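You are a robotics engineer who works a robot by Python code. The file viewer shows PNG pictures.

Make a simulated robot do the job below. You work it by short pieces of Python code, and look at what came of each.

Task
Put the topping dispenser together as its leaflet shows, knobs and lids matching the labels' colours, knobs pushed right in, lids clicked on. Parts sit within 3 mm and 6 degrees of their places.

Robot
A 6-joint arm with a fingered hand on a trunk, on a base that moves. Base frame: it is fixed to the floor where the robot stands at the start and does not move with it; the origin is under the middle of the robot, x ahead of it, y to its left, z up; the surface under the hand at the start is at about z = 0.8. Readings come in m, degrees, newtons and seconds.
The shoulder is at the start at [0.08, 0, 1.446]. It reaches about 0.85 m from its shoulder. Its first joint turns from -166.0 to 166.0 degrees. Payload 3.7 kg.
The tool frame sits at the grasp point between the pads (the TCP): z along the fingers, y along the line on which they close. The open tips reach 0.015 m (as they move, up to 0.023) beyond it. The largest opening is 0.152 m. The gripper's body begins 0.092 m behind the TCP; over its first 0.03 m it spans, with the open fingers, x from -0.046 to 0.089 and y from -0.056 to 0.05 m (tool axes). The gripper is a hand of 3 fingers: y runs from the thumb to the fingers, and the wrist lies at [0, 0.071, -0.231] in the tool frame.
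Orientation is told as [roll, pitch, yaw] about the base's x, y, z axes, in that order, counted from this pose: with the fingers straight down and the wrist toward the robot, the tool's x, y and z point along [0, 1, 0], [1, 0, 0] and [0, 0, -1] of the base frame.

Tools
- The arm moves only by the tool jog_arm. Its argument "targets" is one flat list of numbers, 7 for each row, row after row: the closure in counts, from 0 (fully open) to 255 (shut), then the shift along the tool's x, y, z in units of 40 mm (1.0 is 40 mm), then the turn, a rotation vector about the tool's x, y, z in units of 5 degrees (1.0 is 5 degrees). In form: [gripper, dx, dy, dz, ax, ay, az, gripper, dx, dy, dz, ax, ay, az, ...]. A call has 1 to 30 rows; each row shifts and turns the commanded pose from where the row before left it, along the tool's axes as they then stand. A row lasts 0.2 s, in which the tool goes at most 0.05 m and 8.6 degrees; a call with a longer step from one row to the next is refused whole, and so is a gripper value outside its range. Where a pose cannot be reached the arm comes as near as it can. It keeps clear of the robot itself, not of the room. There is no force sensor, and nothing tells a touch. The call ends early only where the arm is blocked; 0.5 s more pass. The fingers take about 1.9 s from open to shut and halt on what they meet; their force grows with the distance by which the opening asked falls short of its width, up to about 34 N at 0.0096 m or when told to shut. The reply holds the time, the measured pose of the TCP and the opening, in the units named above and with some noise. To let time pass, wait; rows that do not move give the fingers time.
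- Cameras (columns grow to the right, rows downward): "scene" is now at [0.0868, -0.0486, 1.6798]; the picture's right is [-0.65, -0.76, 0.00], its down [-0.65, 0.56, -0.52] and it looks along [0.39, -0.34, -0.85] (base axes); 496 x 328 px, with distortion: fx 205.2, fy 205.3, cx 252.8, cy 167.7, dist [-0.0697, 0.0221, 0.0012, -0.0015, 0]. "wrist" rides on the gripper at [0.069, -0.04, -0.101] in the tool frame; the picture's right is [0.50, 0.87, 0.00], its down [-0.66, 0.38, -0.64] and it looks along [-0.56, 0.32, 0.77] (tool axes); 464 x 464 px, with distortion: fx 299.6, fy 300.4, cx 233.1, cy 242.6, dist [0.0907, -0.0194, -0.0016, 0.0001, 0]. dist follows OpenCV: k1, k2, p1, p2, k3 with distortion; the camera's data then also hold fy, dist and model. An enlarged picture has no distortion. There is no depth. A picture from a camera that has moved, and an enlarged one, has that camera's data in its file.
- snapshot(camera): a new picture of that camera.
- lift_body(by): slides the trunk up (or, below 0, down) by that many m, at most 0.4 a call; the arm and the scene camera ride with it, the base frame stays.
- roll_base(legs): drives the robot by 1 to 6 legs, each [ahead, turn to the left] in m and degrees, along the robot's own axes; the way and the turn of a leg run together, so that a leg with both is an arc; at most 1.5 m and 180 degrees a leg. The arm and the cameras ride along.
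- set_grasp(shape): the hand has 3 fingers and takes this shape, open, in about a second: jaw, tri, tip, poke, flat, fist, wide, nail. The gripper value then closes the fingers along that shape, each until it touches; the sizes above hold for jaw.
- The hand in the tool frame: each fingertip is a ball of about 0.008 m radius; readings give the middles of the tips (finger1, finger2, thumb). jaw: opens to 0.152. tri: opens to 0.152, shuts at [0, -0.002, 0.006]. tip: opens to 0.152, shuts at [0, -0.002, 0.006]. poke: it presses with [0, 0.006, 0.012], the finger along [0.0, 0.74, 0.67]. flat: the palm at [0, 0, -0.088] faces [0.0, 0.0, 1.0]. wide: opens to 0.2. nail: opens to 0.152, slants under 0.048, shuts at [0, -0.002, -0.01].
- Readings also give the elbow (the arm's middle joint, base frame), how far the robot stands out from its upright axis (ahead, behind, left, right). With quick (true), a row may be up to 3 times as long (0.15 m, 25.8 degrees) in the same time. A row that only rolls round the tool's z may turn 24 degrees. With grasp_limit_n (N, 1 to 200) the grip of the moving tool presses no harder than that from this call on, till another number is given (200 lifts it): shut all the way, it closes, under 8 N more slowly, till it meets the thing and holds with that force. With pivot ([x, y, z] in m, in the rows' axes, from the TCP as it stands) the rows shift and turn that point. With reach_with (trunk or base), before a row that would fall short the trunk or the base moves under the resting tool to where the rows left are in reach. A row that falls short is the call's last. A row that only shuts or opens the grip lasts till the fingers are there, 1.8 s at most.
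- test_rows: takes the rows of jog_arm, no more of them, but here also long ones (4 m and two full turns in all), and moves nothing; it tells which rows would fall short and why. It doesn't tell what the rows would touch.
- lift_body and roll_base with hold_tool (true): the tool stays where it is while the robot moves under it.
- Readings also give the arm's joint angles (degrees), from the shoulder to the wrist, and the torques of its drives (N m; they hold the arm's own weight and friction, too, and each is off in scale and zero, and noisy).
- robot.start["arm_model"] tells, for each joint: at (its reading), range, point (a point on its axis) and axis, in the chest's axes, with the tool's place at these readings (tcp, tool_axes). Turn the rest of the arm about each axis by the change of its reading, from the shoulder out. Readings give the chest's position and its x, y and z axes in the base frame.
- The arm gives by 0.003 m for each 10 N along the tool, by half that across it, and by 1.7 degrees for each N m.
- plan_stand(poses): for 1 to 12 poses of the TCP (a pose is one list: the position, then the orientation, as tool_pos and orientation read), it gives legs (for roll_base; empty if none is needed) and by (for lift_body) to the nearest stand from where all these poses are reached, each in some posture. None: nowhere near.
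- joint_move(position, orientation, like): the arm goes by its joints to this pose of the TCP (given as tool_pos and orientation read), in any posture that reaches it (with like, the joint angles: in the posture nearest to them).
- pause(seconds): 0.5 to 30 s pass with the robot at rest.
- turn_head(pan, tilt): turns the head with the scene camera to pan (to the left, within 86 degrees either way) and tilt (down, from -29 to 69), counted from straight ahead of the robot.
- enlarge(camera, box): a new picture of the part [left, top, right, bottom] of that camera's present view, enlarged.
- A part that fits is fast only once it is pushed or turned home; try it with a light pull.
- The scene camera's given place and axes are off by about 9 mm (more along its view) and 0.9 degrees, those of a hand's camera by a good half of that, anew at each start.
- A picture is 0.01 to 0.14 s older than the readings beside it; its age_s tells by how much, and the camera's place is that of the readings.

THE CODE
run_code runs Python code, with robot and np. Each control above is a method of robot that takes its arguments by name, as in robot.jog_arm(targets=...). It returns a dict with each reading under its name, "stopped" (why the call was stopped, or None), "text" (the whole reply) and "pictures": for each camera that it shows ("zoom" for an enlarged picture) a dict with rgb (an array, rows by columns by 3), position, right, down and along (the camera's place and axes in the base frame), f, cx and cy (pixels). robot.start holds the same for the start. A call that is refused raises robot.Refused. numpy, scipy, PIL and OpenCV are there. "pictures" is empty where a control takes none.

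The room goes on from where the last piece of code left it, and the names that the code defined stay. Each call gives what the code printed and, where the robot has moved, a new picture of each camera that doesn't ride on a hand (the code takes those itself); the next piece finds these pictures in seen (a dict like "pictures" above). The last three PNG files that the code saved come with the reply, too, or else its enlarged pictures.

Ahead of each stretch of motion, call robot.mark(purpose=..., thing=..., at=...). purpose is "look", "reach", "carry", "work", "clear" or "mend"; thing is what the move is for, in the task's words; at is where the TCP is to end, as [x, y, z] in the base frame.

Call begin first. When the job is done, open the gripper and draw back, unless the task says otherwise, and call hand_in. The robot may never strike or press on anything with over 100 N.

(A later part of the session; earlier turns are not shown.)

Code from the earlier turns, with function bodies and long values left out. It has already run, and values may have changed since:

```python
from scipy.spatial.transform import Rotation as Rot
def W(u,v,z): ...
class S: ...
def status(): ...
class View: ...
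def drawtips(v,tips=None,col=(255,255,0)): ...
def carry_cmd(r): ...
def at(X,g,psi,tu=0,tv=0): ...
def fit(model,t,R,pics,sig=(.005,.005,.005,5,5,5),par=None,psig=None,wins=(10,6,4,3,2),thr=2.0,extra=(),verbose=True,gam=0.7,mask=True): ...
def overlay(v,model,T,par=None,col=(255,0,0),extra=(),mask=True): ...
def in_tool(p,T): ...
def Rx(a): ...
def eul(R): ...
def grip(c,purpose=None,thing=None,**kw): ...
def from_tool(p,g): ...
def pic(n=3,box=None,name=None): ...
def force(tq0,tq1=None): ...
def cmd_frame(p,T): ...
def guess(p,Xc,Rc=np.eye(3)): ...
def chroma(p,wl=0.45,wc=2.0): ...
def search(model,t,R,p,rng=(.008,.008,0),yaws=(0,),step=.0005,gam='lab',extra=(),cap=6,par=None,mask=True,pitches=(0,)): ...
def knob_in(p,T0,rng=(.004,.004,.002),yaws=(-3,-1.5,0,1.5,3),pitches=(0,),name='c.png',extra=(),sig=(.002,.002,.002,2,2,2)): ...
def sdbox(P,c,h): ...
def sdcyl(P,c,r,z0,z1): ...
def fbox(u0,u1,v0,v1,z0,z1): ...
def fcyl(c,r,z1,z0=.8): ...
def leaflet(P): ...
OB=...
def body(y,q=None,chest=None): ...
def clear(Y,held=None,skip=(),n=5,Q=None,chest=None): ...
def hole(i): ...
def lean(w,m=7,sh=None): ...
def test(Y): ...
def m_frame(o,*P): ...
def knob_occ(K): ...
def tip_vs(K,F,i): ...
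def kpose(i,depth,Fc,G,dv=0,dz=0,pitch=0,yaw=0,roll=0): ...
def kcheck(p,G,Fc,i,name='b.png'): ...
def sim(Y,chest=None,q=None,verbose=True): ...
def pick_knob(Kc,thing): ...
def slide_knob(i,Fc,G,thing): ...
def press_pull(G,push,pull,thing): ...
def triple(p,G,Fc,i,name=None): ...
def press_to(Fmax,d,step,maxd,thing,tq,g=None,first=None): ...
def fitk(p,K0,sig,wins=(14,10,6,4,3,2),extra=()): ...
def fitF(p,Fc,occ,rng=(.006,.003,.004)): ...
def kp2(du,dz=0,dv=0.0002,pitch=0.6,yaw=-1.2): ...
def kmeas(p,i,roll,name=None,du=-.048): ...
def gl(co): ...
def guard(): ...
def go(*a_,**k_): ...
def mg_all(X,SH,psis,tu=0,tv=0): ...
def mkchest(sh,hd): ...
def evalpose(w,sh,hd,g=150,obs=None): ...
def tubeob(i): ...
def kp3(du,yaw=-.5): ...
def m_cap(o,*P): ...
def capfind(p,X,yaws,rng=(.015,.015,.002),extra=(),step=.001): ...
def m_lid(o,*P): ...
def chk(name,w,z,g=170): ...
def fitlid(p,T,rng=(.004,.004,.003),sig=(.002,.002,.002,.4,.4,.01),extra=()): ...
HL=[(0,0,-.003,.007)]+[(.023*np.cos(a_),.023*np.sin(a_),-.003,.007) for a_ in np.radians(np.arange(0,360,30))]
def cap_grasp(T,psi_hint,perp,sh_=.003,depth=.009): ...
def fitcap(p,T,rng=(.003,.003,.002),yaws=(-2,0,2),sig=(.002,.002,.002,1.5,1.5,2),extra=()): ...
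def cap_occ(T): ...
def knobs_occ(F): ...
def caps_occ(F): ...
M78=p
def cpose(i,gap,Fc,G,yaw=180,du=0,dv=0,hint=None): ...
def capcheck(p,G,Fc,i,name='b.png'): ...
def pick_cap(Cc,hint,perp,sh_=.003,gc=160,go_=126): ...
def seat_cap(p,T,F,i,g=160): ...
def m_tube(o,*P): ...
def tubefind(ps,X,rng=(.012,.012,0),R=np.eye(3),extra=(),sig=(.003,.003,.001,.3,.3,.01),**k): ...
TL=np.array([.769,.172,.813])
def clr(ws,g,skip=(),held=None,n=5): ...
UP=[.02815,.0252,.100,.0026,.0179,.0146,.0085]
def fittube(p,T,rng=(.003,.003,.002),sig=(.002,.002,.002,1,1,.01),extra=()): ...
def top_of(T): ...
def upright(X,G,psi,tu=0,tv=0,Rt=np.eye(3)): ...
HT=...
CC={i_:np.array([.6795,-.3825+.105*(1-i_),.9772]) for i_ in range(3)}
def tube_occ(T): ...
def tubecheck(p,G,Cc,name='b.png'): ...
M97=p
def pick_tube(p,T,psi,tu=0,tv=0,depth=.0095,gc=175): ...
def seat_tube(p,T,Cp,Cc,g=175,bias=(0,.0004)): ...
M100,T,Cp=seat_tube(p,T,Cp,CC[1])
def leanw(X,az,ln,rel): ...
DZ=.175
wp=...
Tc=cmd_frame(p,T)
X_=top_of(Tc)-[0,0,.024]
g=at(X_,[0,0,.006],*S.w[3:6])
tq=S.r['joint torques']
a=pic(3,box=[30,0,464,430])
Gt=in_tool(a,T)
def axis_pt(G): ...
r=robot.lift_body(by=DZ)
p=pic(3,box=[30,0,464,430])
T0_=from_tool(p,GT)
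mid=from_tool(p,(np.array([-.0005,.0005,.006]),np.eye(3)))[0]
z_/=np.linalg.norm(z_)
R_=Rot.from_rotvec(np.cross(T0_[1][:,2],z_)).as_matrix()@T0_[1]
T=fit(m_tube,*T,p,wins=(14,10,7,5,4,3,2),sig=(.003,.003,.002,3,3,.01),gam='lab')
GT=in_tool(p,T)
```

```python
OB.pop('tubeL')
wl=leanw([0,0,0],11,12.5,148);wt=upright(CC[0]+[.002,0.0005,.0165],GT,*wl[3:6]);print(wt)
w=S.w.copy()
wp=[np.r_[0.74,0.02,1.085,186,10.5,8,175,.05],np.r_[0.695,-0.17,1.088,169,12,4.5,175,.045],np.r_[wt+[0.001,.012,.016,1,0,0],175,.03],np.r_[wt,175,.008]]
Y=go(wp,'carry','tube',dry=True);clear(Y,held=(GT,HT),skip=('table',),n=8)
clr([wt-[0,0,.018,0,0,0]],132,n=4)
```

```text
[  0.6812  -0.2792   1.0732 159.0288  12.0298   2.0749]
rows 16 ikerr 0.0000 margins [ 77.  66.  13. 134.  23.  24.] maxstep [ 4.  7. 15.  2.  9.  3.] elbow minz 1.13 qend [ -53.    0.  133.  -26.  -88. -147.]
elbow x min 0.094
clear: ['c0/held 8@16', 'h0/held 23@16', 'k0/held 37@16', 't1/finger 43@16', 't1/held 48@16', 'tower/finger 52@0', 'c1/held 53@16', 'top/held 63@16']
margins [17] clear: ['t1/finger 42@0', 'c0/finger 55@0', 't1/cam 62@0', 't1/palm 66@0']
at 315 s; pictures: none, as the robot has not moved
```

```python
go(wp,'carry','tube')
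p=pic(3,box=[30,0,464,430]);M104=p
T,Cp=tubecheck(p,GT,CC[0]+[.002,0,0]);print(axis_pt(in_tool(p,T)))
```

```text
rows 16 ikerr 0.0000 margins [ 77.  66.  13. 134.  23.  24.] maxstep [ 4.  7. 15.  2.  9.  3.] elbow minz 1.13 qend [ -53.    0.  133.  -26.  -88. -147.]
elbow x min 0.094
cmd [  0.6812  -0.2792   1.0732 159.0288  12.0298   2.0749] meas-cmd mm/deg [ 1.9 -1.7  1.7 -0.1 -0.2 -0.1] width 0.0526 q [ -52.8    0.6  132.9  -25.9  -88.3 -147.9] 
tips [[0.0288, 0.0176, 0.0064], [-0.0299, 0.0175, 0.0051], [-0.0004, -0.0331, 0.0054]] chest [ 0.2654 -0.3009  1.4736] tq [0.42, 4.43, 1.88, 6.22, -0.55, 1.35, 0.01] out [0.404, 0.268, 0.305, 0.304]
fit [ 0.6834 -0.281   0.9944] shift mm [ 0.6 -0.1  0.3] turn [-0.  -0.3  0. ] +- [0.1 0.1 0.2 0.1 0.1 0. ]  n 295/360 med 0.32
fit [ 0.6834 -0.2788  0.977 ] shift mm [-0.2 -0.2  0.6] turn [ 0.2 -0.   0.1] +- [0.1 0.1 0.4 0.2 0.3 0.2]  n 226/294 med 0.24
seat - cap top [ 0.  -2.3 17.5] lean [-0.3  0.2] top in tool [-0.0044 -0.0032 -0.0199]
(array([-0.0016,  0.0014,  0.006 ]), np.float64(0.026469042205749443))
at 319 s; pictures: scene, b.png
```

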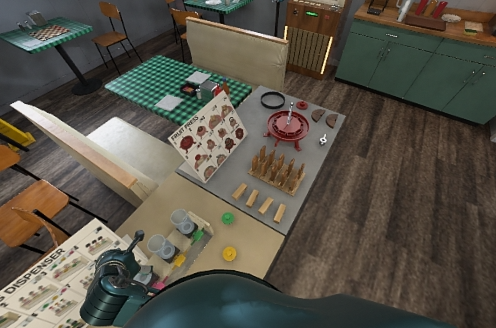

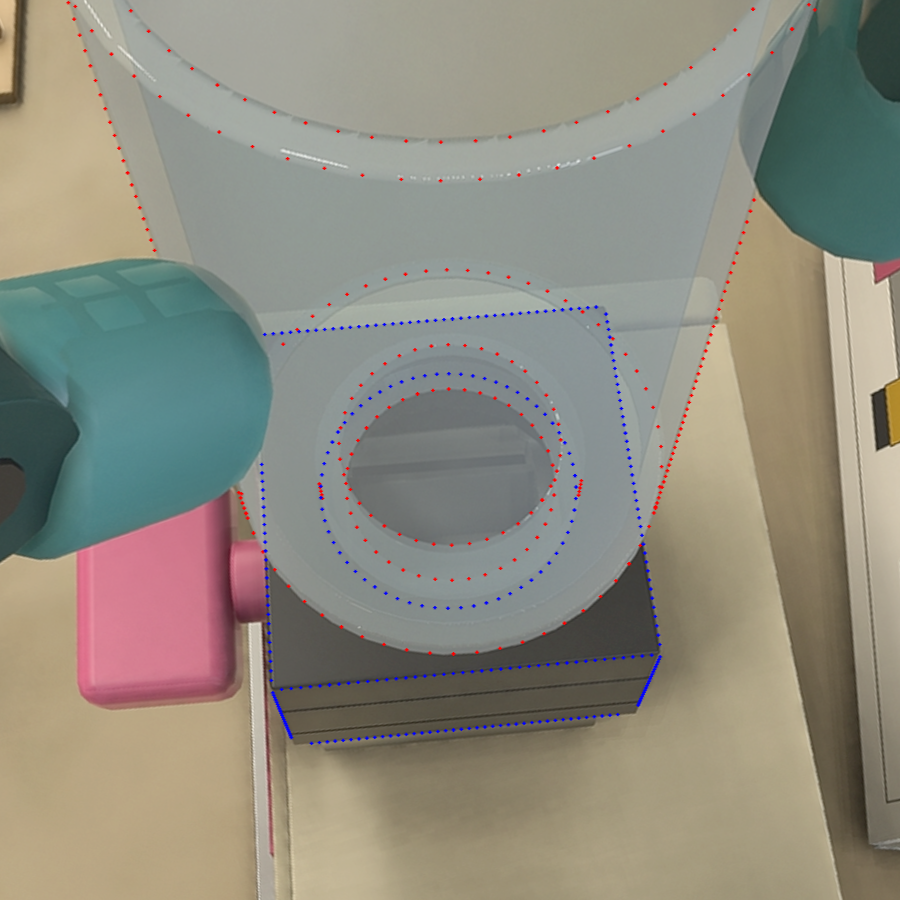

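```python
GT=in_tool(p,T)
go([np.r_[S.w+[0,.0016,-.0048,0,0,0],175,.002]],'carry','tube')
p=pic(3,box=[30,0,464,430]);T,Cp=tubecheck(p,GT,CC[0]+[.002,0,0])
if np.hypot(*(T[0]-Cp[0])[:2])<.0018:
    M105,T,Cp=seat_tube(p,T,Cp,CC[0]+[.002,0,0])
```

```text
rows 5 ikerr 0.0000 margins [110.  66.  14. 138.  27.  25.] maxstep [0. 0. 0. 0. 0. 0.] elbow minz 1.13 qend [ -54.   -0.  132.  -26.  -87. -147.]
elbow x min 0.100
cmd [  0.6812  -0.2776   1.0684 159.0288  12.0298   2.0749] meas-cmd mm/deg [ 1.7 -1.6  1.4 -0.1 -0.1 -0. ] width 0.0517 q [ -53.2    0.1  132.4  -26.2  -87.6 -147.2] 
tips [[0.0288, 0.0176, 0.0064], [-0.0299, 0.0175, 0.0051], [-0.0004, -0.0324, 0.0063]] chest [ 0.2652 -0.301   1.4736] tq [-0.16, 4.77, 1.75, 6.33, -0.58, 1.4, 0.03] out [0.402, 0.268, 0.306, 0.304]
fit [ 0.681  -0.2776  0.9907] shift mm [-0.7 -0.5  0.9] turn [0.3 0.6 0. ] +- [0.1 0.1 0.2 0.1 0.1 0. ]  n 298/358 med 0.27
fit [ 0.6822 -0.2772  0.977 ] shift mm [-0.3 -0.2  0.8] turn [ 0.2 -0.   0.1] +- [0.1 0.1 0.4 0.2 0.3 0.2]  n 212/294 med 0.27
seat - cap top [-1.3 -0.4 13.7] lean [ 0.3 -0.1] top in tool [-0.0044 -0.0037 -0.0197]
rows 7 ikerr 0.0000 margins [110.  64.  15. 137.  28.  26.] maxstep [0. 0. 0. 0. 1. 0.] elbow minz 1.13 qend [ -54.   -2.  130.  -27.  -84. -145.]
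elbow x min 0.095
cmd [  0.6825  -0.2768   1.0529 159.0288  12.0298   2.0749] meas-cmd mm/deg [ 2.9 -0.5  2.6 -0.1 -0.1 -0. ] width 0.0517 q [ -53.3   -1.   129.9  -26.4  -84.2 -145.5] 
tips [[0.0288, 0.0176, 0.0064], [-0.0299, 0.0175, 0.0051], [-0.0004, -0.0324, 0.0063]] chest [ 0.2654 -0.3013  1.4734] tq [-0.08, 3.87, 1.83, 4.85, -0.57, 1.12, 0.09] out [0.403, 0.268, 0.307, 0.304]
[-1.6 -0.2  4.8]
fit [ 0.684  -0.2772  0.9767] shift mm [ 0.1 -0.3  0.6] turn [-0.1 -0.2  0. ] +- [0.1 0.1 0.1 0.1 0.1 0. ]  n 292/359 med 0.33
fit [ 0.6829 -0.2776  0.9776] shift mm [ 0.1  0.2 -0.5] turn [ 0.2 -0.1  0. ] +- [0.1 0.1 0.3 0.2 0.3 0.2]  n 215/288 med 0.24
seat - cap top [ 1.1  0.5 -0.9] lean [0.2 0. ] top in tool [-0.0044 -0.0036 -0.02  ]
at 322 s; pictures: scene, b.png
```

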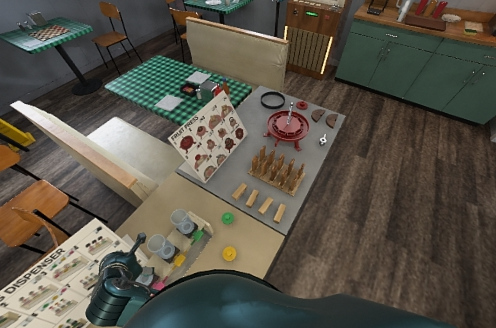

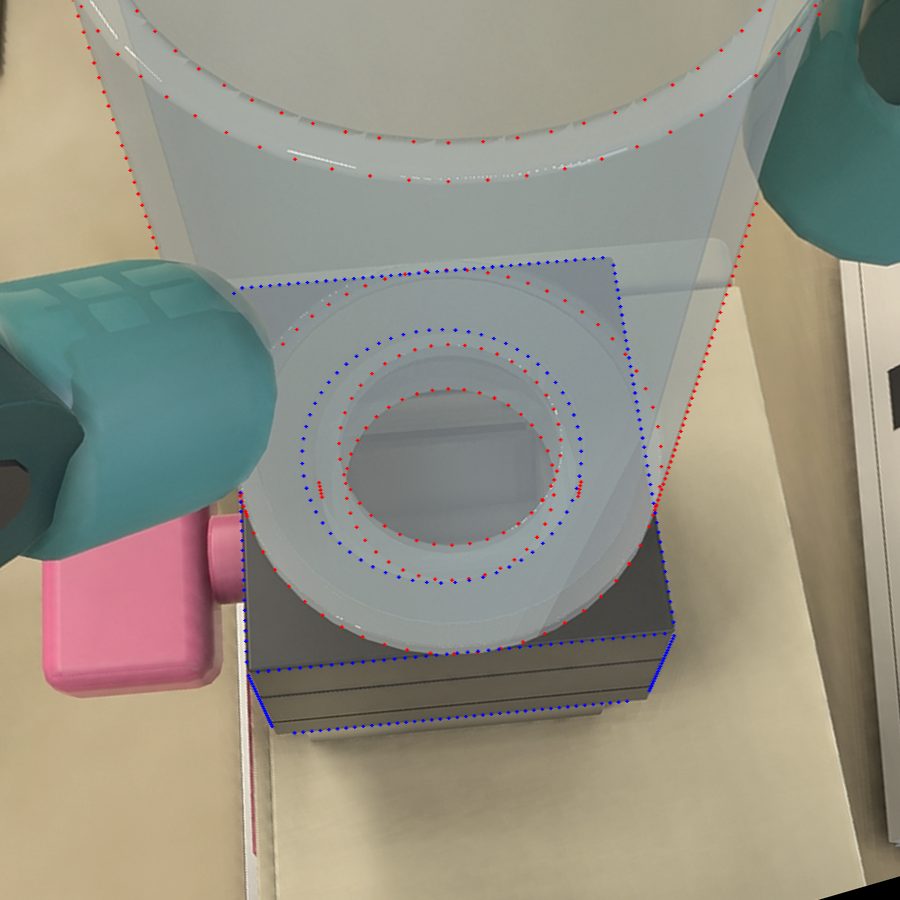

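```python
go([np.r_[S.w+[-.0005,0,.001,0,0,0],175,.002]],'clear','tube')
grip(126)
p=pic(2,box=[30,0,464,430]);T,Cp=tubecheck(p,GT,CC[0]+[.002,0,0],name='c.png')
OB['t0']=fcyl([.6827,-.2772],.0285,1.078)
for q_ in (M97,M78):
    chroma(q_);Tl=fitlid(q_,(np.array([.45,.105,.8135]),np.eye(3)),rng=(.02,.02,0),sig=(.004,.004,.0005,.3,.3,.01))
    overlay(View(q_,Tl[0],0.25,size=700),m_lid,Tl).save('a.png' if q_ is M97 else 'b.png')
```

```text
rows 3 ikerr 0.0000 margins [110.  64.  17. 137.  31.  27.] maxstep [0. 0. 0. 0. 0. 0.] elbow minz 1.13 qend [ -54.   -2.  130.  -27.  -84. -145.]
elbow x min 0.095
cmd [  0.682   -0.2768   1.0539 159.0288  12.0298   2.0749] meas-cmd mm/deg [ 2.9 -2.2  2.3 -0.1 -0.1 -0. ] width 0.0516 q [ -53.1   -1.2  130.1  -26.2  -84.3 -145.7] 
tips [[0.0288, 0.0176, 0.0064], [-0.0299, 0.0175, 0.0051], [-0.0004, -0.0324, 0.0063]] chest [ 0.2658 -0.3013  1.4734] tq [0.42, 3.69, 1.14, 5.72, -0.59, 0.85, 0.02] out [0.404, 0.268, 0.306, 0.304]
cmd [  0.682   -0.2768   1.0539 159.0288  12.0298   2.0749] meas-cmd mm/deg [ 3.  -2.5  2.  -0.1 -0.2 -0.1] width 0.0761 q [ -53.1   -1.2  130.   -26.2  -84.3 -145.7] 
tips [[0.0402, 0.0234, 0.0059], [-0.0405, 0.0227, 0.0059], [0.0005, -0.0471, 0.0061]] chest [ 0.2658 -0.3014  1.4734] tq [0.21, 4.51, 1.62, 6.31, -0.52, 1.12, -0.03] out [0.409, 0.268, 0.31, 0.304]
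fit [ 0.6839 -0.2773  0.9761] shift mm [-0.2  0.1  0.2] turn [-0.1 -0.  -0. ] +- [0.1 0.1 0.2 0.1 0.1 0. ]  n 363/411 med 0.21
fit [ 0.6829 -0.2772  0.9774] shift mm [ 0.2  0.1 -0.1] turn [ 0.1 -0.   0.1] +- [0.1 0.2 0.5 0.2 0.3 0.3]  n 236/310 med 0.34
seat - cap top [ 0.9 -0.1 -1.3] lean [-0.3  0.3] top in tool [-0.0053 -0.0027 -0.0198]
fit [0.4454 0.1054 0.8134] shift mm [-0.   0.1 -0.1] turn [-0. -0. -0.] +- [0.7 0.2 0.5 0.3 0.3 0. ]  n 175/197 med 0.40
fit [0.4411 0.1    0.8135] shift mm [-0.1  1.   0. ] turn [-0. -0.  0.] +- [0.5 1.  0.5 0.3 0.3 0. ]  n 179/193 med 0.25
at 324 s; pictures: scene, c.png, a.png, b.png
```

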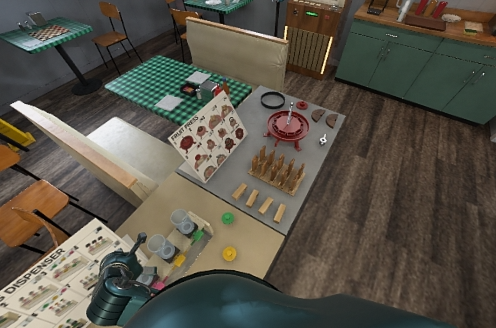

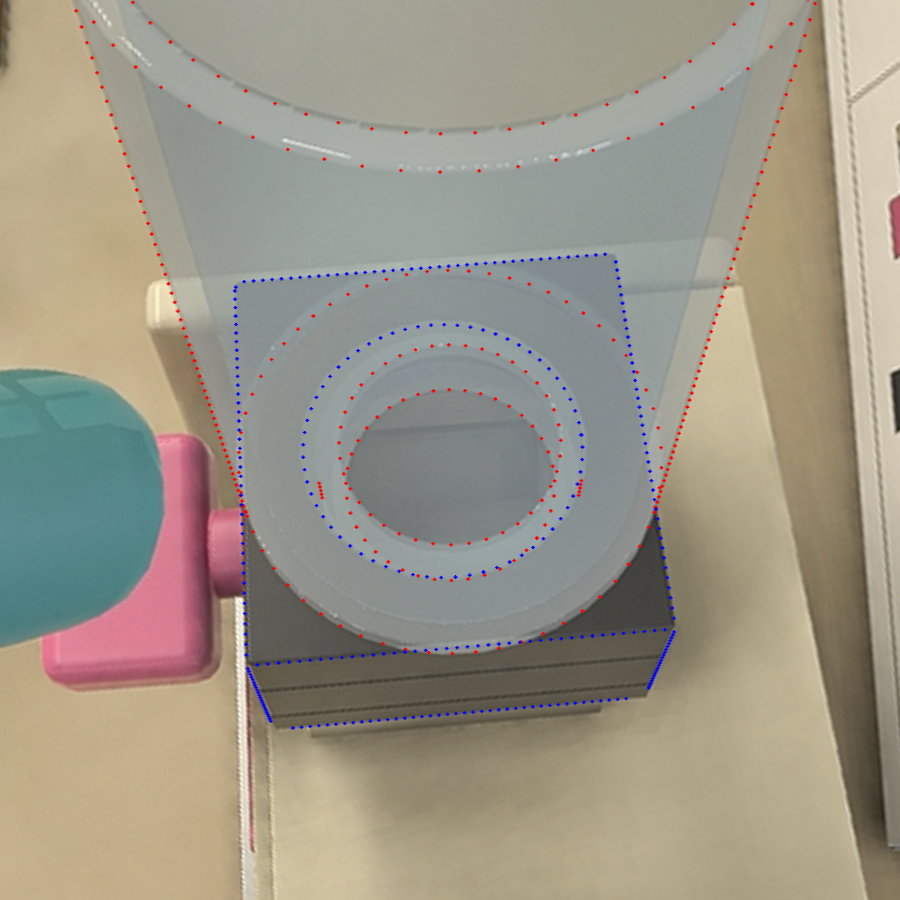

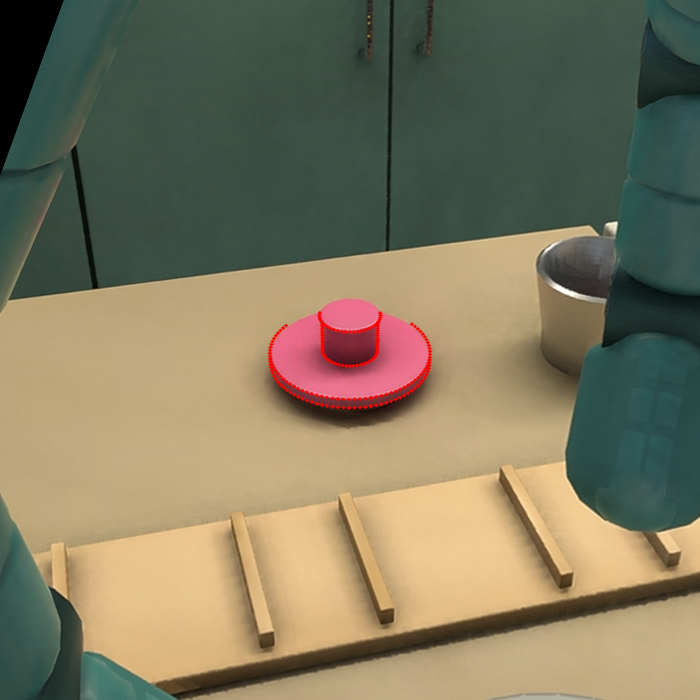

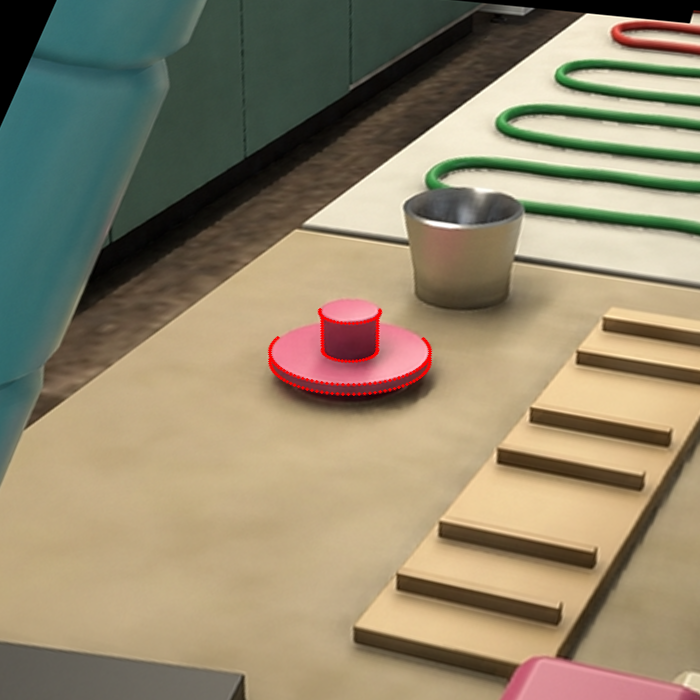

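```python
LPk=np.array([.444,.104,.8135]);w=S.w.copy()
OB['rack']=fbox(.51,.575,-.08,.23,.8,.816)
wp=[np.r_[w+[0,0,.045,0,0,0],126,.025],np.r_[w+[-.004,0.018,.066,2,0,0],128,.025],np.r_[0.64,-0.15,1.09,178,8,4,150,.05],np.r_[0.52,0.04,0.96,212,1,2,180,.05],np.r_[LPk[0]+.004,LPk[1]-.006,.885,225,0,0,188,.04],np.r_[LPk[0]-.001,LPk[1]-.001,.862,226,0,0,188,.02]]
Y=go(wp,'reach','pink lid',dry=True);clear(Y,n=5)
clr([np.r_[LPk[:2],.829,226,0,0]],194)
```

```text
rows 17 ikerr 0.0000 margins [ 49.  65.  10. 135.  17.  21.] maxstep [7. 3. 9. 1. 5. 2.] elbow minz 1.13 qend [-115.   20.   62.  -28.  -51. -133.]
elbow x min 0.017
clear: ['t0/finger 7@3', 'cupF/finger 36@17', 't0/palm 38@0', 'table/finger 42@17', 't1/finger 43@1']
margins [29] clear: ['table/finger 9@0', 'cupF/finger 25@0', 'rack/finger 33@0', 'cupF/palm 68@0', 'table/palm 89@0']
at 324 s; pictures: none, as the robot has not moved
```

```python
go(wp,'reach','pink lid')
p=chroma(pic(3));M106=p
T=fitlid(p,(LPk,np.eye(3)),rng=(.008,.008,.003))
drawtips(overlay(View(p,T[0],0.2,size=900,gamma=0.8),m_lid,T)).save('b.png')
```

```text
rows 17 ikerr 0.0000 margins [ 49.  65.  10. 135.  17.  21.] maxstep [7. 3. 9. 1. 5. 2.] elbow minz 1.13 qend [-115.   20.   62.  -28.  -51. -133.]
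elbow x min 0.017
cmd [  0.443   0.103   0.862 226.      0.      0.   ] meas-cmd mm/deg [ 1.1 -2.2  2.9  0.3 -0.1  0.2] width 0.0398 q [-114.8   19.    64.   -27.7  -51.7 -133.9] 
tips [[0.0242, 0.0141, 0.0062], [-0.0242, 0.0149, 0.0073], [-0.0004, -0.0283, 0.0064]] chest [ 0.2658 -0.3013  1.4734] tq [0.54, 8.53, 1.9, 6.45, -0.56, 0.82, 0.05] out [0.268, 0.268, 0.505, 0.304]
fit [0.4405 0.1065 0.814 ] shift mm [-0.4  0.  -1.4] turn [-0.1 -0.1  0. ] +- [0.2 0.1 0.4 0.3 0.3 0. ]  n 164/192 med 0.31
at 328 s; pictures: scene, b.png
```

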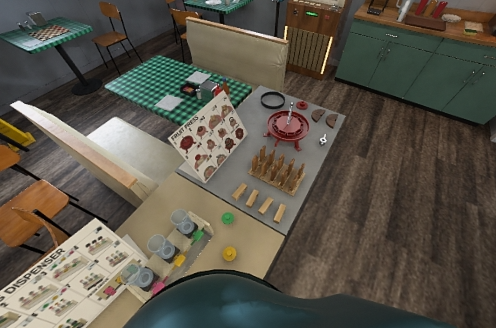

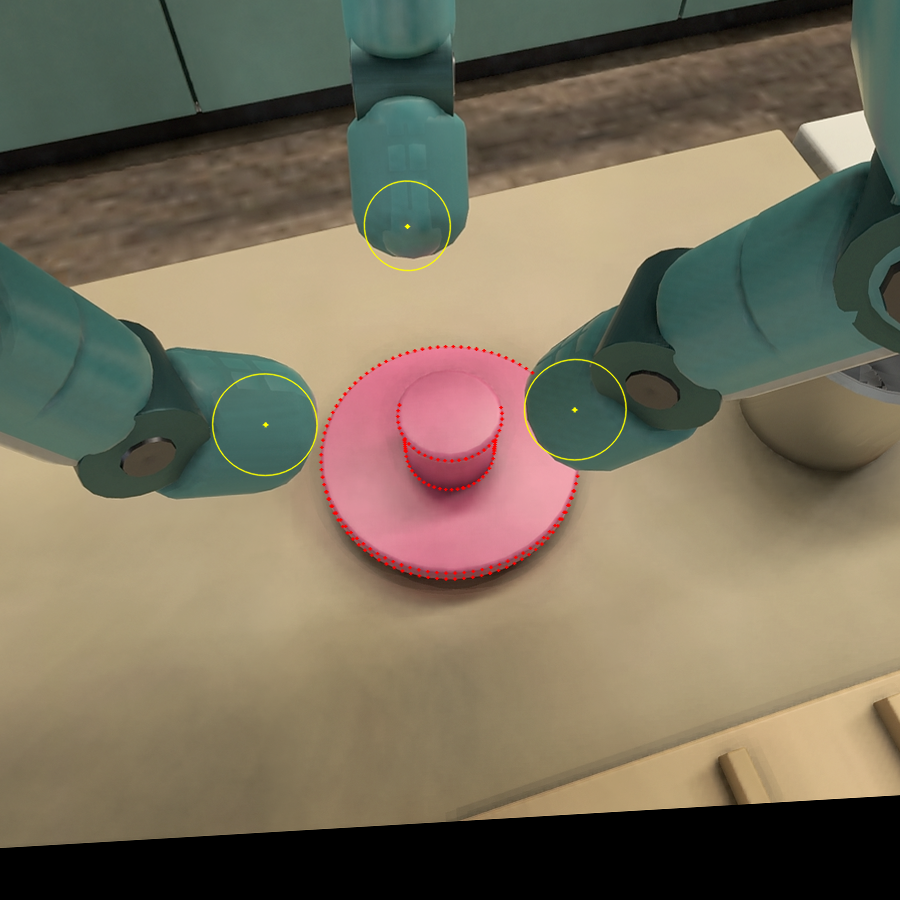

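```python
def pick_lid(p,T,thing):
    Lc=cmd_frame(p,T);g=np.r_[Lc[0]+[0,0,.0168],S.w[3],0,0]
    go([np.r_[g+[0,0,.012,0,0,0],190,.015],np.r_[g,194,.01]],'reach',thing,blend=.4)
    a=chroma(pic(2,box=[90,60,410,380]));T=fitlid(a,guess(a,*Lc));d=in_tool(a,T)[0];print('in tool',d)
    if np.hypot(*d[:2])>.003 or d[2]>.019: return a,T,None
    grip(236,grasp_limit_n=12)
    p=chroma(pic(3,box=[90,60,410,380]));T=fitlid(p,T,sig=(.002,.002,.002,2,2,.01));G=in_tool(p,T);print('in tool',G[0],eul(T[1]))
    drawtips(overlay(View(p,T[0],0.1,size=800,gamma=0.8),m_lid,T)).save('b.png');return p,T,G
M107,T,GL=pick_lid(p,T,'pink lid')
```

```text
rows 4 ikerr 0.0000 margins [ 48.  87.  44. 130.  66.  41.] maxstep [0. 2. 6. 2. 3. 3.] elbow minz 1.16 qend [-116.   24.   46.  -34.  -42. -124.]
elbow x min 0.005
cmd [  0.4399   0.1097   0.8275 226.       0.       0.    ] meas-cmd mm/deg [ 2.  -2.1  2.4  0.2 -0.1  0.2] width 0.0345 q [-115.3   23.3   49.1  -33.   -42.7 -125.9] 
tips [[0.0177, 0.0111, 0.0041], [-0.0186, 0.0096, 0.0045], [0.0008, -0.0228, 0.0052]] chest [ 0.2658 -0.3013  1.4734] tq [0.03, 9.49, 1.57, 5.94, -0.53, 0.58, -0.01] out [0.268, 0.268, 0.507, 0.304]
fit [0.4404 0.106  0.8135] shift mm [-0.  -0.1 -0.6] turn [ 0. -0. -0.] +- [0.2 0.1 0.4 0.3 0.3 0. ]  n 127/169 med 0.33
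in tool [-0.0004  0.0003  0.0169]
cmd [  0.4399   0.1097   0.8275 226.       0.       0.    ] meas-cmd mm/deg [ 2.2 -2.6  2.3  0.2 -0.1  0.1] width 0.0209 q [-115.3   23.2   49.1  -33.   -42.8 -125.9] 
tips [[0.0155, 0.0093, 0.0043], [-0.0149, 0.0078, 0.0055], [0.0009, -0.0175, 0.0052]] chest [ 0.2658 -0.3013  1.4734] tq [0.49, 9.85, 1.53, 5.78, -0.67, 0.87, 0.08] out [0.268, 0.268, 0.502, 0.304]
fit [0.4413 0.1049 0.8141] shift mm [0.  0.1 0.1] turn [ 0.2 -0.3  0. ] +- [0.2 0.1 0.4 0.5 0.5 0. ]  n 88/142 med 0.36
in tool [0.0006 0.0001 0.0163] [ 0.2973 -0.3446  0.0646]
at 330 s; pictures: scene, b.png
```

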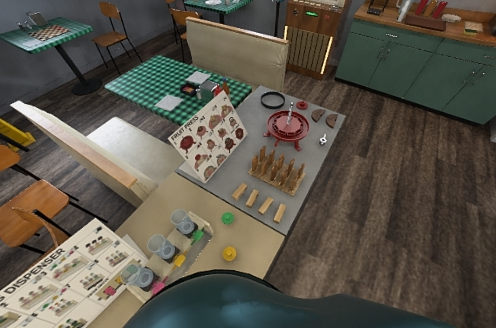

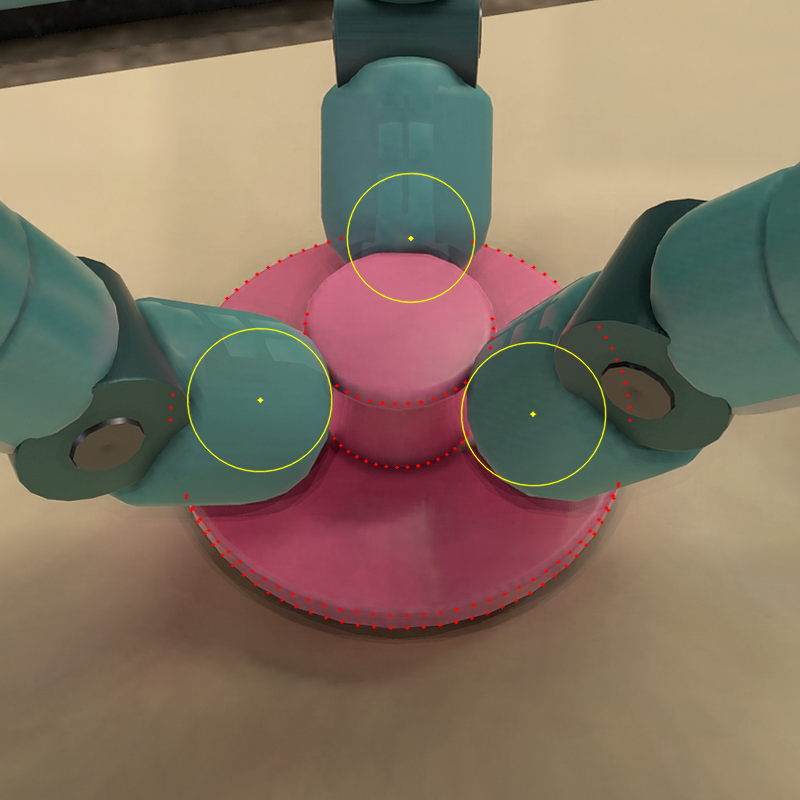

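```python
for ps_ in (152,157,161,165): clr([[.6827,-.2772,z,ps_,0,0] for z in (1.115,1.107,1.095,1.088)],236,skip=('t0',),n=2)
TT={0:np.array([.6815,-.2765,1.0755]),1:np.array([.6805,-.3820,1.0765]),2:np.array([.6795,-.4872,1.0765])}
wt=upright(TT[0]+[0,0,.015],GL,161);print(wt)
w=S.w.copy()
wp=[np.r_[w+[0,0,.04,0,0,0],236,.03],np.r_[0.54,0.0,1.01,205,1,1,236,.05],np.r_[0.66,-0.17,1.122,175,4,2,236,.05],np.r_[wt+[-.002,.014,.012,2,2,0],236,.03],np.r_[wt,236,.007]]
Y=go(wp,'carry','pink lid',dry=True);clear(Y,held=(GL,HL),skip=('table',),n=6)
```

```text
margins [3, 5, 7, 9] clear: ['t1/finger 56@3', 'c0/finger 96@3']
margins [5, 6, 9, 10] clear: ['t1/finger 53@3', 'c0/finger 96@3']
margins [6, 7, 10, 11] clear: ['t1/finger 51@3', 'c0/finger 96@3']
margins [7, 8, 11, 12] clear: ['t1/finger 49@3', 'c0/finger 96@3']
[  0.6819  -0.2761   1.1068 161.      -0.2468   0.2944]
rows 18 ikerr 0.0000 margins [ 48.  75.  15. 131.   7.  14.] maxstep [ 7.  4. 13.  3.  9.  5.] elbow minz 1.14 qend [ -52.   13.  130.  -24. -108. -158.]
elbow x min 0.005
clear: ['t0/held 2@18', 't0/finger 14@18', 'cupF/finger 21@0', 'cupF/held 34@1', 'rack/held 40@0', 'rack/finger 42@0']
at 330 s; pictures: none, as the robot has not moved
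```

```python
wt=upright(TT[0]+[0,0,.017],GL,164);wp[-2]=np.r_[wt+[-.002,.014,.012,2,2,0],236,.03];wp[-1]=np.r_[wt,236,.007]
go(wp,'carry','pink lid')
def lid_occ(T): return [('cyl',T[0]-T[1][:,2]*.002,T[1][:,2],.0292,.0026),('cyl',T[0]-T[1][:,2]*.007,T[1][:,2],.025,.003),('cyl',T[0]+T[1][:,2]*.008,T[1][:,2],.012,.009)]
def lidcheck(p,G,Tt,name='b.png',rng=(.004,.004,.003)):
    chroma(p);Tl=fitlid(p,from_tool(p,G),rng=(.002,.002,.002),sig=(.002,.002,.002,1.5,1.5,.01))
    Tu=fittube(p,guess(p,Tt-[0,0,UP[2]]),rng=rng,sig=(.002,.002,.002,.4,.4,.01),extra=lid_occ(Tl))
    print('lid top - tube top',((Tl[0]-top_of(Tu))*1e3).round(1),'lid lean',np.degrees(Tl[1][:2,2]).round(1),'tube lean',np.degrees(Tu[1][:2,2]).round(1),'in tool',in_tool(p,Tl)[0])
    overlay(overlay(View(p,Tl[0]-[0,0,.025],0.13,size=1000,gamma=1),m_lid,Tl),m_tube,Tu,col=(0,0,255),extra=lid_occ(Tl)).save(name);return Tl,Tu
p=pic(4,box=[70,20,430,380]);M108=p
Tl,Tu=lidcheck(p,GL,TT[0])
```

```text
rows 18 ikerr 0.0000 margins [ 48.  75.  15. 131.   7.  12.] maxstep [ 7.  4. 13.  3.  9.  5.] elbow minz 1.14 qend [ -51.   13.  130.  -21. -108. -160.]
elbow x min 0.005
cmd [  0.6818  -0.2761   1.1088 164.      -0.2619   0.2811] meas-cmd mm/deg [ 1.4 -0.1  1.7 -0.1 -0.   0.1] width 0.0209 q [ -50.8   13.7  130.3  -21.2 -108.  -160. ] 
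tips [[0.0145, 0.0079, 0.0058], [-0.0134, 0.0077, 0.0059], [-0.0003, -0.0168, 0.0054]] chest [ 0.2659 -0.3014  1.4734] tq [0.11, 8.07, 2.18, 5.2, -0.48, 0.9, 0.07] out [0.418, 0.268, 0.306, 0.304]
fit [ 0.6822 -0.2783  1.0949] shift mm [-0.1 -0.4  0.7] turn [-0.3 -0.1 -0. ] +- [0.1 0.2 0.3 0.4 0.4 0. ]  n 89/125 med 0.39
fit [ 0.6844 -0.2773  0.9757] shift mm [ 0.2 -0.3  0.2] turn [-0.3 -0.3 -0. ] +- [0.1 0.1 0.3 0.1 0.1 0. ]  n 261/296 med 0.16
lid top - tube top [-1.8 -1.4 19.1] lid lean [-0.   0.3] tube lean [-0.3  0.2] in tool [ 0.0006 -0.0007  0.0148]
at 334 s; pictures: scene, b.png
```

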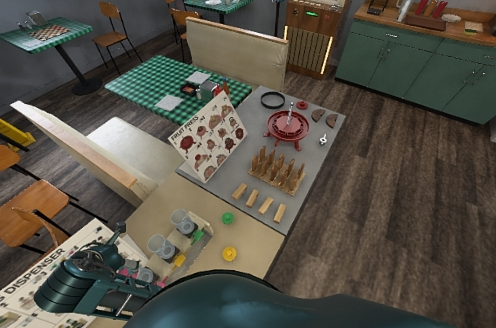

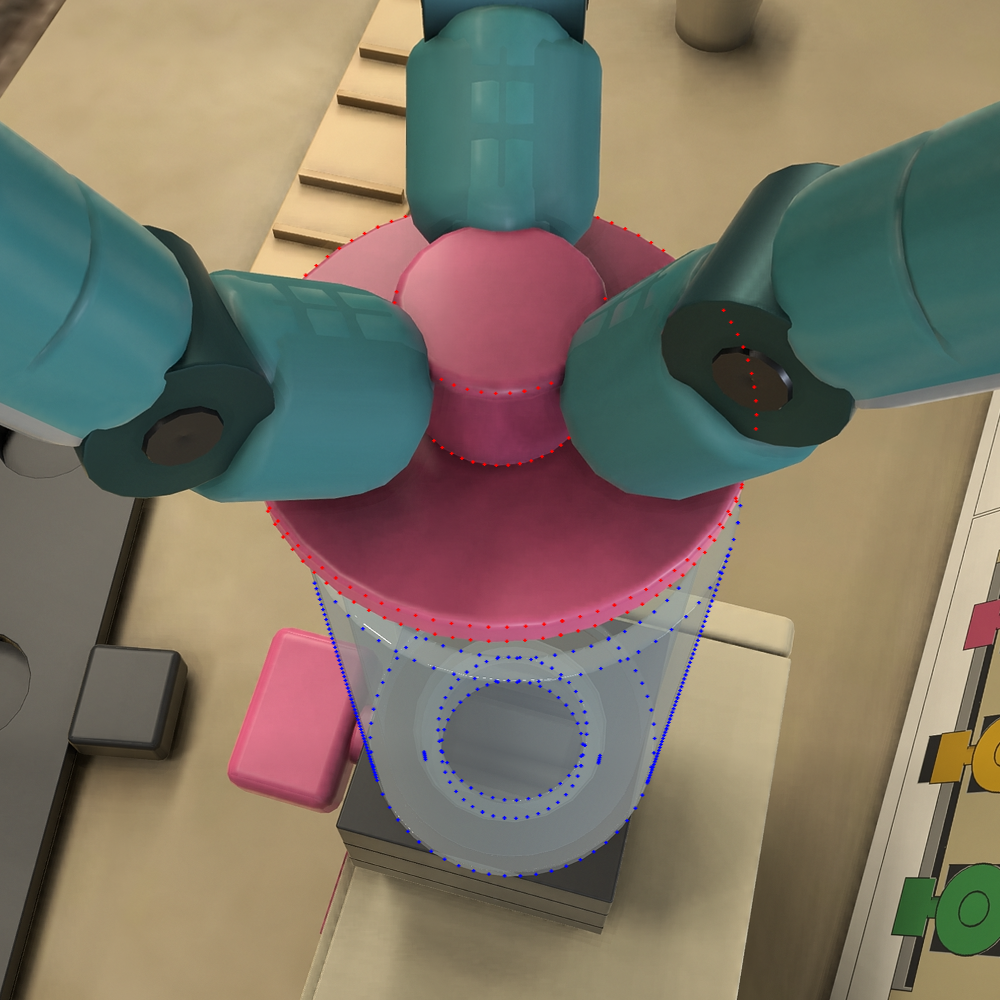

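```python
LP=[.0288,.004,.0099,.0161]
UP=[x_*0.992 for x_ in UP];print(UP)
for q_,G_ in ((M100,None),):
    T_=fittube(q_,(np.array([.6826,-.3816,.9768]),np.eye(3)));print('tube top in tool',top_of(in_tool(q_,T_)),T_[0])
Tl,Tu=lidcheck(p,GL,TT[0])
```

```text
[0.0279248, 0.0249984, 0.09920000000000001, 0.0025792, 0.0177568, 0.0144832, 0.010416]
fit [ 0.6825 -0.3822  0.9772] shift mm [ 0.1  0.3 -0.4] turn [-0.   0.2 -0. ] +- [0.1 0.1 0.1 0.1 0.1 0. ]  n 321/376 med 0.16
tube top in tool [-0.0005 -0.0005 -0.0117] [ 0.6825 -0.3822  0.9772]
fit [ 0.682  -0.2778  1.0941] shift mm [-0.2  0.2 -0.1] turn [-0.4 -0.1 -0. ] +- [0.1 0.2 0.3 0.4 0.4 0. ]  n 92/125 med 0.43
fit [ 0.6846 -0.2779  0.9776] shift mm [ 0.3 -0.2 -0.8] turn [-0.3 -0.3 -0. ] +- [0.1 0.1 0.3 0.1 0.1 0. ]  n 264/300 med 0.16
lid top - tube top [-2.1 -0.2 17.3] lid lean [-0.1  0.3] tube lean [-0.3  0.2] in tool [ 0.0002 -0.0004  0.0155]
at 334 s; pictures: b.png
```

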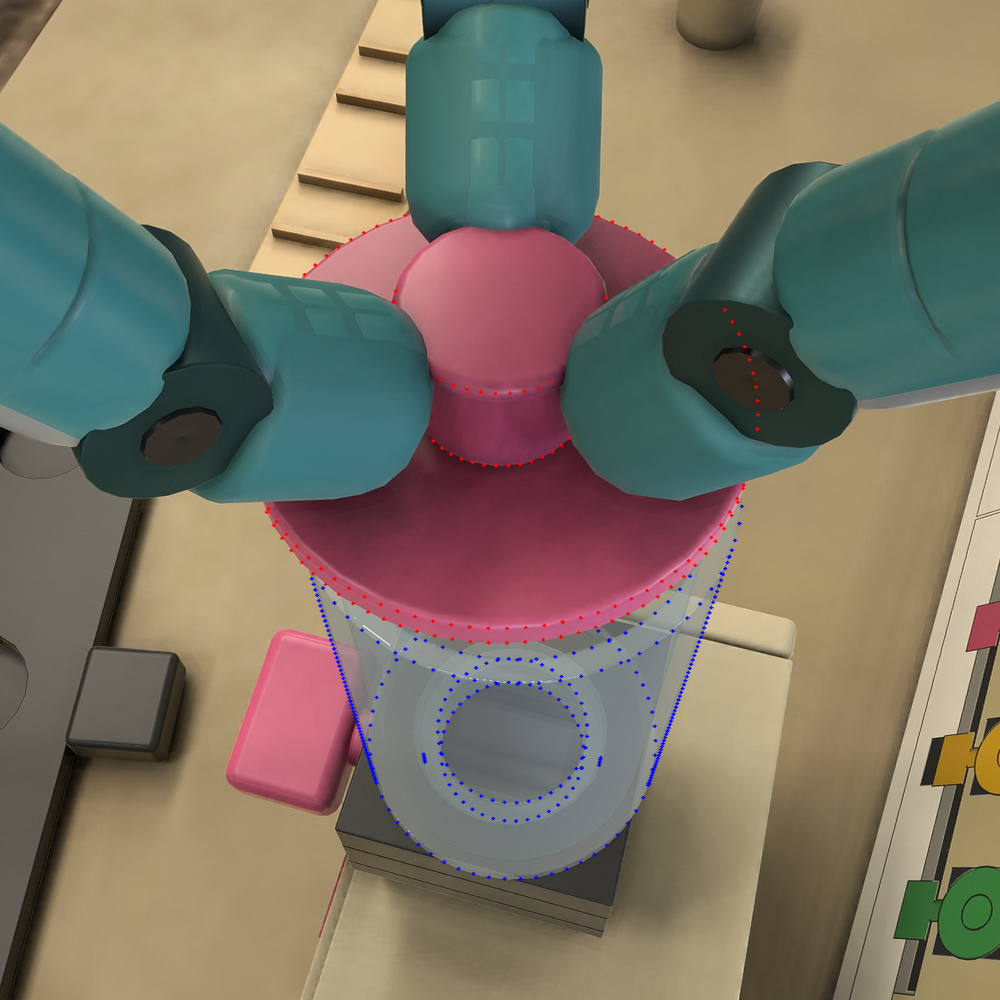

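```python
GL=in_tool(p,Tl);d=Tl[0]-top_of(Tu)
go([np.r_[S.w+[-d[0],-d[1],-(d[2]-.0115),0,0,0],236,.002]],'carry','pink lid')
p=pic(4,box=[70,20,430,380]);M109=p
Tl,Tu=lidcheck(p,GL,TT[0])
```

```text
rows 6 ikerr 0.0000 margins [113.  79.  17. 143.   7.  12.] maxstep [0. 0. 0. 0. 0. 0.] elbow minz 1.15 qend [ -51.   13.  129.  -21. -106. -159.]
elbow x min 0.149
cmd [  0.6839  -0.2758   1.1029 164.      -0.2619   0.2811] meas-cmd mm/deg [ 0.7 -1.7  4.1 -0.1 -0.   0.1] width 0.0213 q [ -50.5   13.4  129.5  -20.9 -106.8 -159.8] 
tips [[0.0145, 0.0079, 0.0058], [-0.0134, 0.0077, 0.0059], [-0.0003, -0.0168, 0.0054]] chest [ 0.2658 -0.3015  1.4734] tq [-0.13, 6.55, 2.16, 5.39, -0.44, 1.09, 0.03] out [0.421, 0.268, 0.306, 0.304]
fit [ 0.6851 -0.2798  1.0903] shift mm [-0.1 -0.1 -0.1] turn [-0.1 -0.  -0. ] +- [0.1 0.2 0.3 0.4 0.4 0. ]  n 93/126 med 0.43
fit [ 0.6852 -0.2787  0.9776] shift mm [-0.2 -0.2  0.7] turn [-0.3 -0.3 -0. ] +- [0.1 0.1 0.3 0.1 0.1 0. ]  n 231/256 med 0.12
lid top - tube top [ 0.4 -1.4 13.6] lid lean [-0.2  0.4] tube lean [-0.3  0.2] in tool [ 0.0002 -0.0004  0.0155]
at 336 s; pictures: scene, b.png
```

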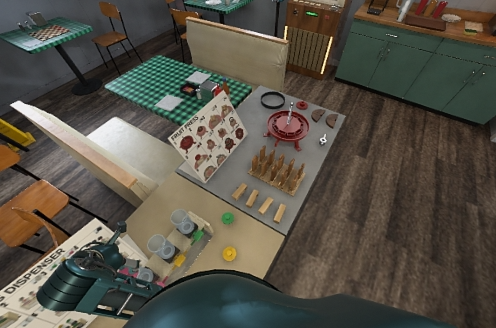

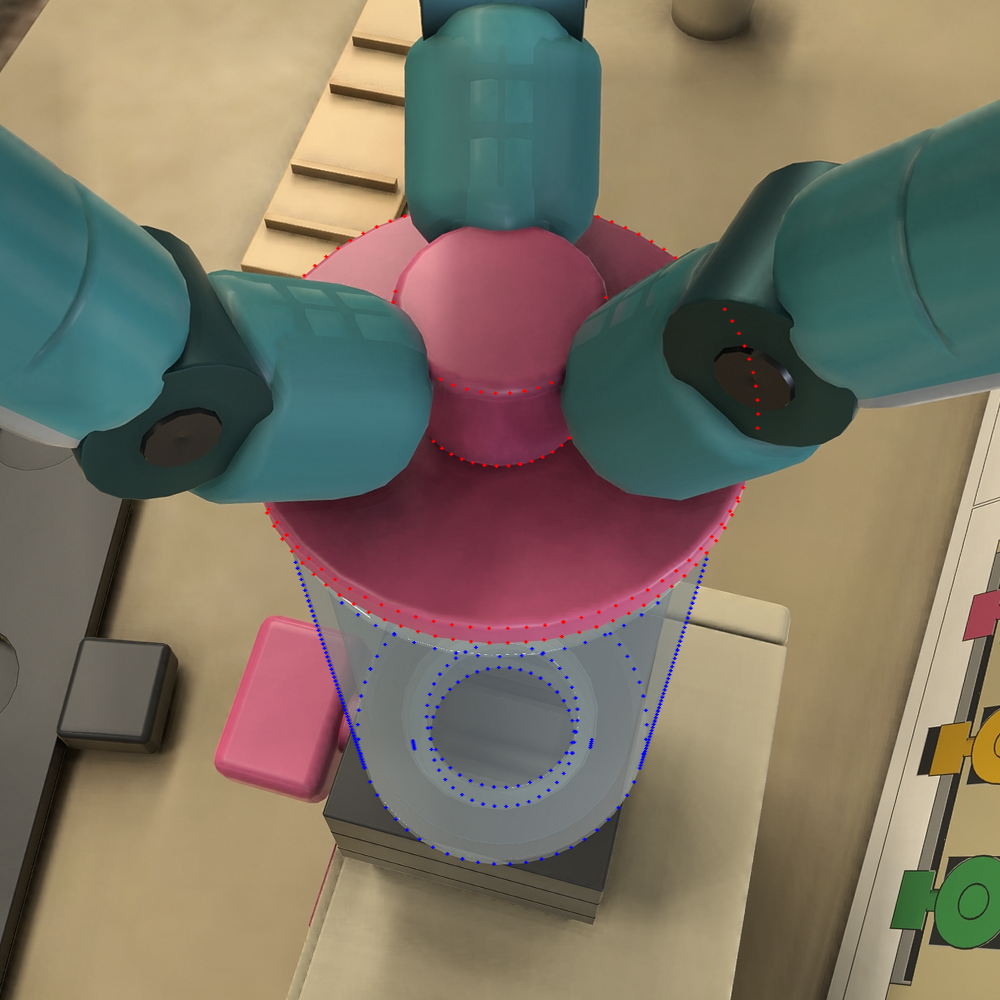

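```python
tq=S.r['joint torques'];w=S.w.copy()
go([np.r_[w+[-.0002,.0011,-.0025,0,0,0],236,.0015],np.r_[w+[-.0002,.0011,-.0075,0,0,0],236,.002]],'carry','pink lid',blend=.3);print(force(tq))
p=pic(4,box=[70,20,430,380]);M110=p
Tl,Tu=lidcheck(p,GL,TT[0])
```

```text
rows 5 ikerr 0.0000 margins [113.  78.  18. 143.   9.  13.] maxstep [0. 0. 0. 0. 0. 0.] elbow minz 1.15 qend [ -51.   12.  129.  -21. -105. -159.]
elbow x min 0.145
cmd [  0.6837  -0.2747   1.0954 164.      -0.2619   0.2811] meas-cmd mm/deg [ 1.6 -2.2  2.5 -0.1 -0.   0.1] width 0.0213 q [ -50.7   12.4  128.6  -20.8 -105.1 -159. ] 
tips [[0.0145, 0.0079, 0.0058], [-0.0134, 0.0077, 0.0059], [-0.0003, -0.0168, 0.0054]] chest [ 0.2657 -0.3013  1.4734] tq [0.26, 6.7, 1.63, 5.48, -0.49, 0.95, 0.04] out [0.42, 0.268, 0.307, 0.304]
[ 0.4  0.1 -0.6]
fit [ 0.6847 -0.2776  1.0826] shift mm [-0.   0.5 -0.7] turn [-0.3 -0.2  0. ] +- [0.1 0.2 0.3 0.4 0.4 0. ]  n 86/122 med 0.42
fit [ 0.6846 -0.2778  0.9775] shift mm [ 0.3 -0.3  0.9] turn [-0.2 -0.2  0. ] +- [0.1 0.1 0.6 0.2 0.1 0. ]  n 199/230 med 0.17
lid top - tube top [ 0.4 -0.1  5.9] lid lean [-0.2  0.7] tube lean [-0.2  0.2] in tool [ 0.0003 -0.0005  0.0154]
at 337 s; pictures: scene, b.png
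```

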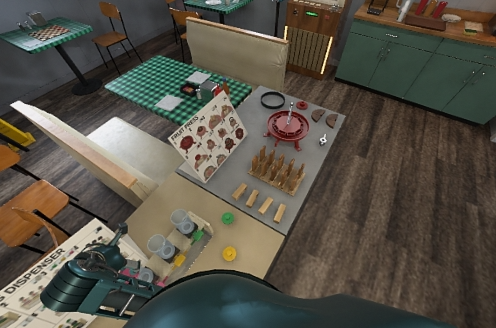

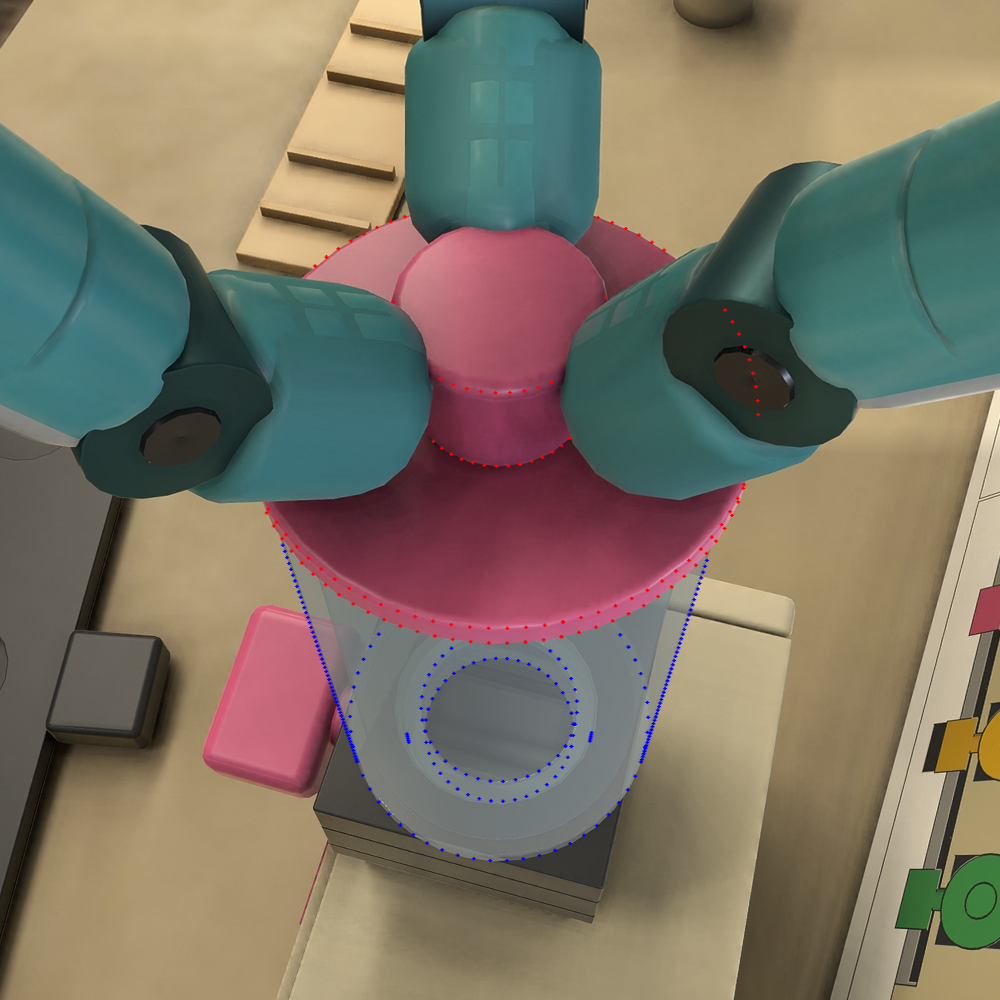

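```python
tq=S.r['joint torques'];wpre=S.w.copy()
press_to(12,[0,0,-1],.003,.012,'pink lid',tq,first=.005)
p=pic(4,box=[70,20,430,380]);M111=p
Tl,Tu=lidcheck(p,GL,TT[0]+[.003,0,0],rng=(.004,.004,.006))
```

```text
rows 2 ikerr 0.0000 margins [113.  77.  19. 143.  11.  14.] maxstep [0. 0. 0. 0. 1. 0.] elbow minz 1.15 qend [ -51.   11.  128.  -21. -104. -158.]
elbow x min 0.143
cmd [  0.6837  -0.2747   1.0904 164.      -0.2619   0.2811] meas-cmd mm/deg [ 1.6 -2.3  5.3 -0.1  0.3  0.1] width 0.0217 q [ -50.7   12.   128.5  -20.7 -104.5 -158.8] 
tips [[0.0144, 0.0083, 0.0053], [-0.0134, 0.0077, 0.0059], [-0.0003, -0.0168, 0.0054]] chest [ 0.2648 -0.3012  1.4735] tq [0.5, 4.68, 1.81, 4.06, -0.35, 0.27, -0.1] out [0.419, 0.268, 0.306, 0.304]
   pressed 5.0 mm [1.5 0.8 4.6]
rows 2 ikerr 0.0000 margins [113.  77.  19. 143.  12.  14.] maxstep [0. 0. 0. 0. 0. 0.] elbow minz 1.15 qend [ -51.   11.  127.  -21. -103. -158.]
elbow x min 0.142
cmd [  0.6837  -0.2747   1.0874 164.      -0.2619   0.2811] meas-cmd mm/deg [ 0.9 -1.8  7.4 -0.1  0.5  0.2] width 0.0224 q [ -50.8   11.8  128.4  -20.8 -104.  -158.6] 
tips [[0.0144, 0.008, 0.0039], [-0.0128, 0.0073, 0.005], [-0.0003, -0.0168, 0.0054]] chest [ 0.2647 -0.3004  1.4728] tq [0.1, 3.01, 1.97, 2.23, -0.12, -0.38, -0.02] out [0.419, 0.268, 0.306, 0.304]
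   pressed 8.0 mm [ 2.2 -0.2 10.4]
rows 2 ikerr 0.0000 margins [113.  77.  20. 143.  12.  14.] maxstep [0. 0. 0. 0. 0. 0.] elbow minz 1.14 qend [ -51.   11.  127.  -21. -102. -158.]
elbow x min 0.141
cmd [  0.6837  -0.2747   1.0844 164.      -0.2619   0.2811] meas-cmd mm/deg [ 1.9 -1.1  9.5 -0.   0.6  0.3] width 0.0228 q [ -50.8   11.7  128.3  -20.8 -103.6 -158.4] 
tips [[0.0144, 0.008, 0.0039], [-0.0128, 0.0073, 0.005], [0.0002, -0.0163, 0.0039]] chest [ 0.2635 -0.3018  1.4736] tq [0.37, 0.69, 1.3, 0.68, 0.17, -0.91, 0.04] out [0.418, 0.268, 0.306, 0.304]
   pressed 11.0 mm [ 2.5 -0.7 16.6]
fit [ 0.6849 -0.2794  1.0808] shift mm [-0.2 -0.8  1.2] turn [-0.2  0.4 -0. ] +- [0.1 0.2 0.3 0.4 0.4 0. ]  n 85/121 med 0.42
fit [ 0.6854 -0.2797  0.9774] shift mm [ 0.   0.8 -2.8] turn [-0.3  0.4 -0. ] +- [0.1 0.1 0.5 0.2 0.1 0. ]  n 210/231 med 0.14
lid top - tube top [-0.   0.   4.2] lid lean [-0.5  0.5] tube lean [-0.3  0.2] in tool [ 0.0002 -0.0003  0.0135]
at 340 s; pictures: scene, b.png
```

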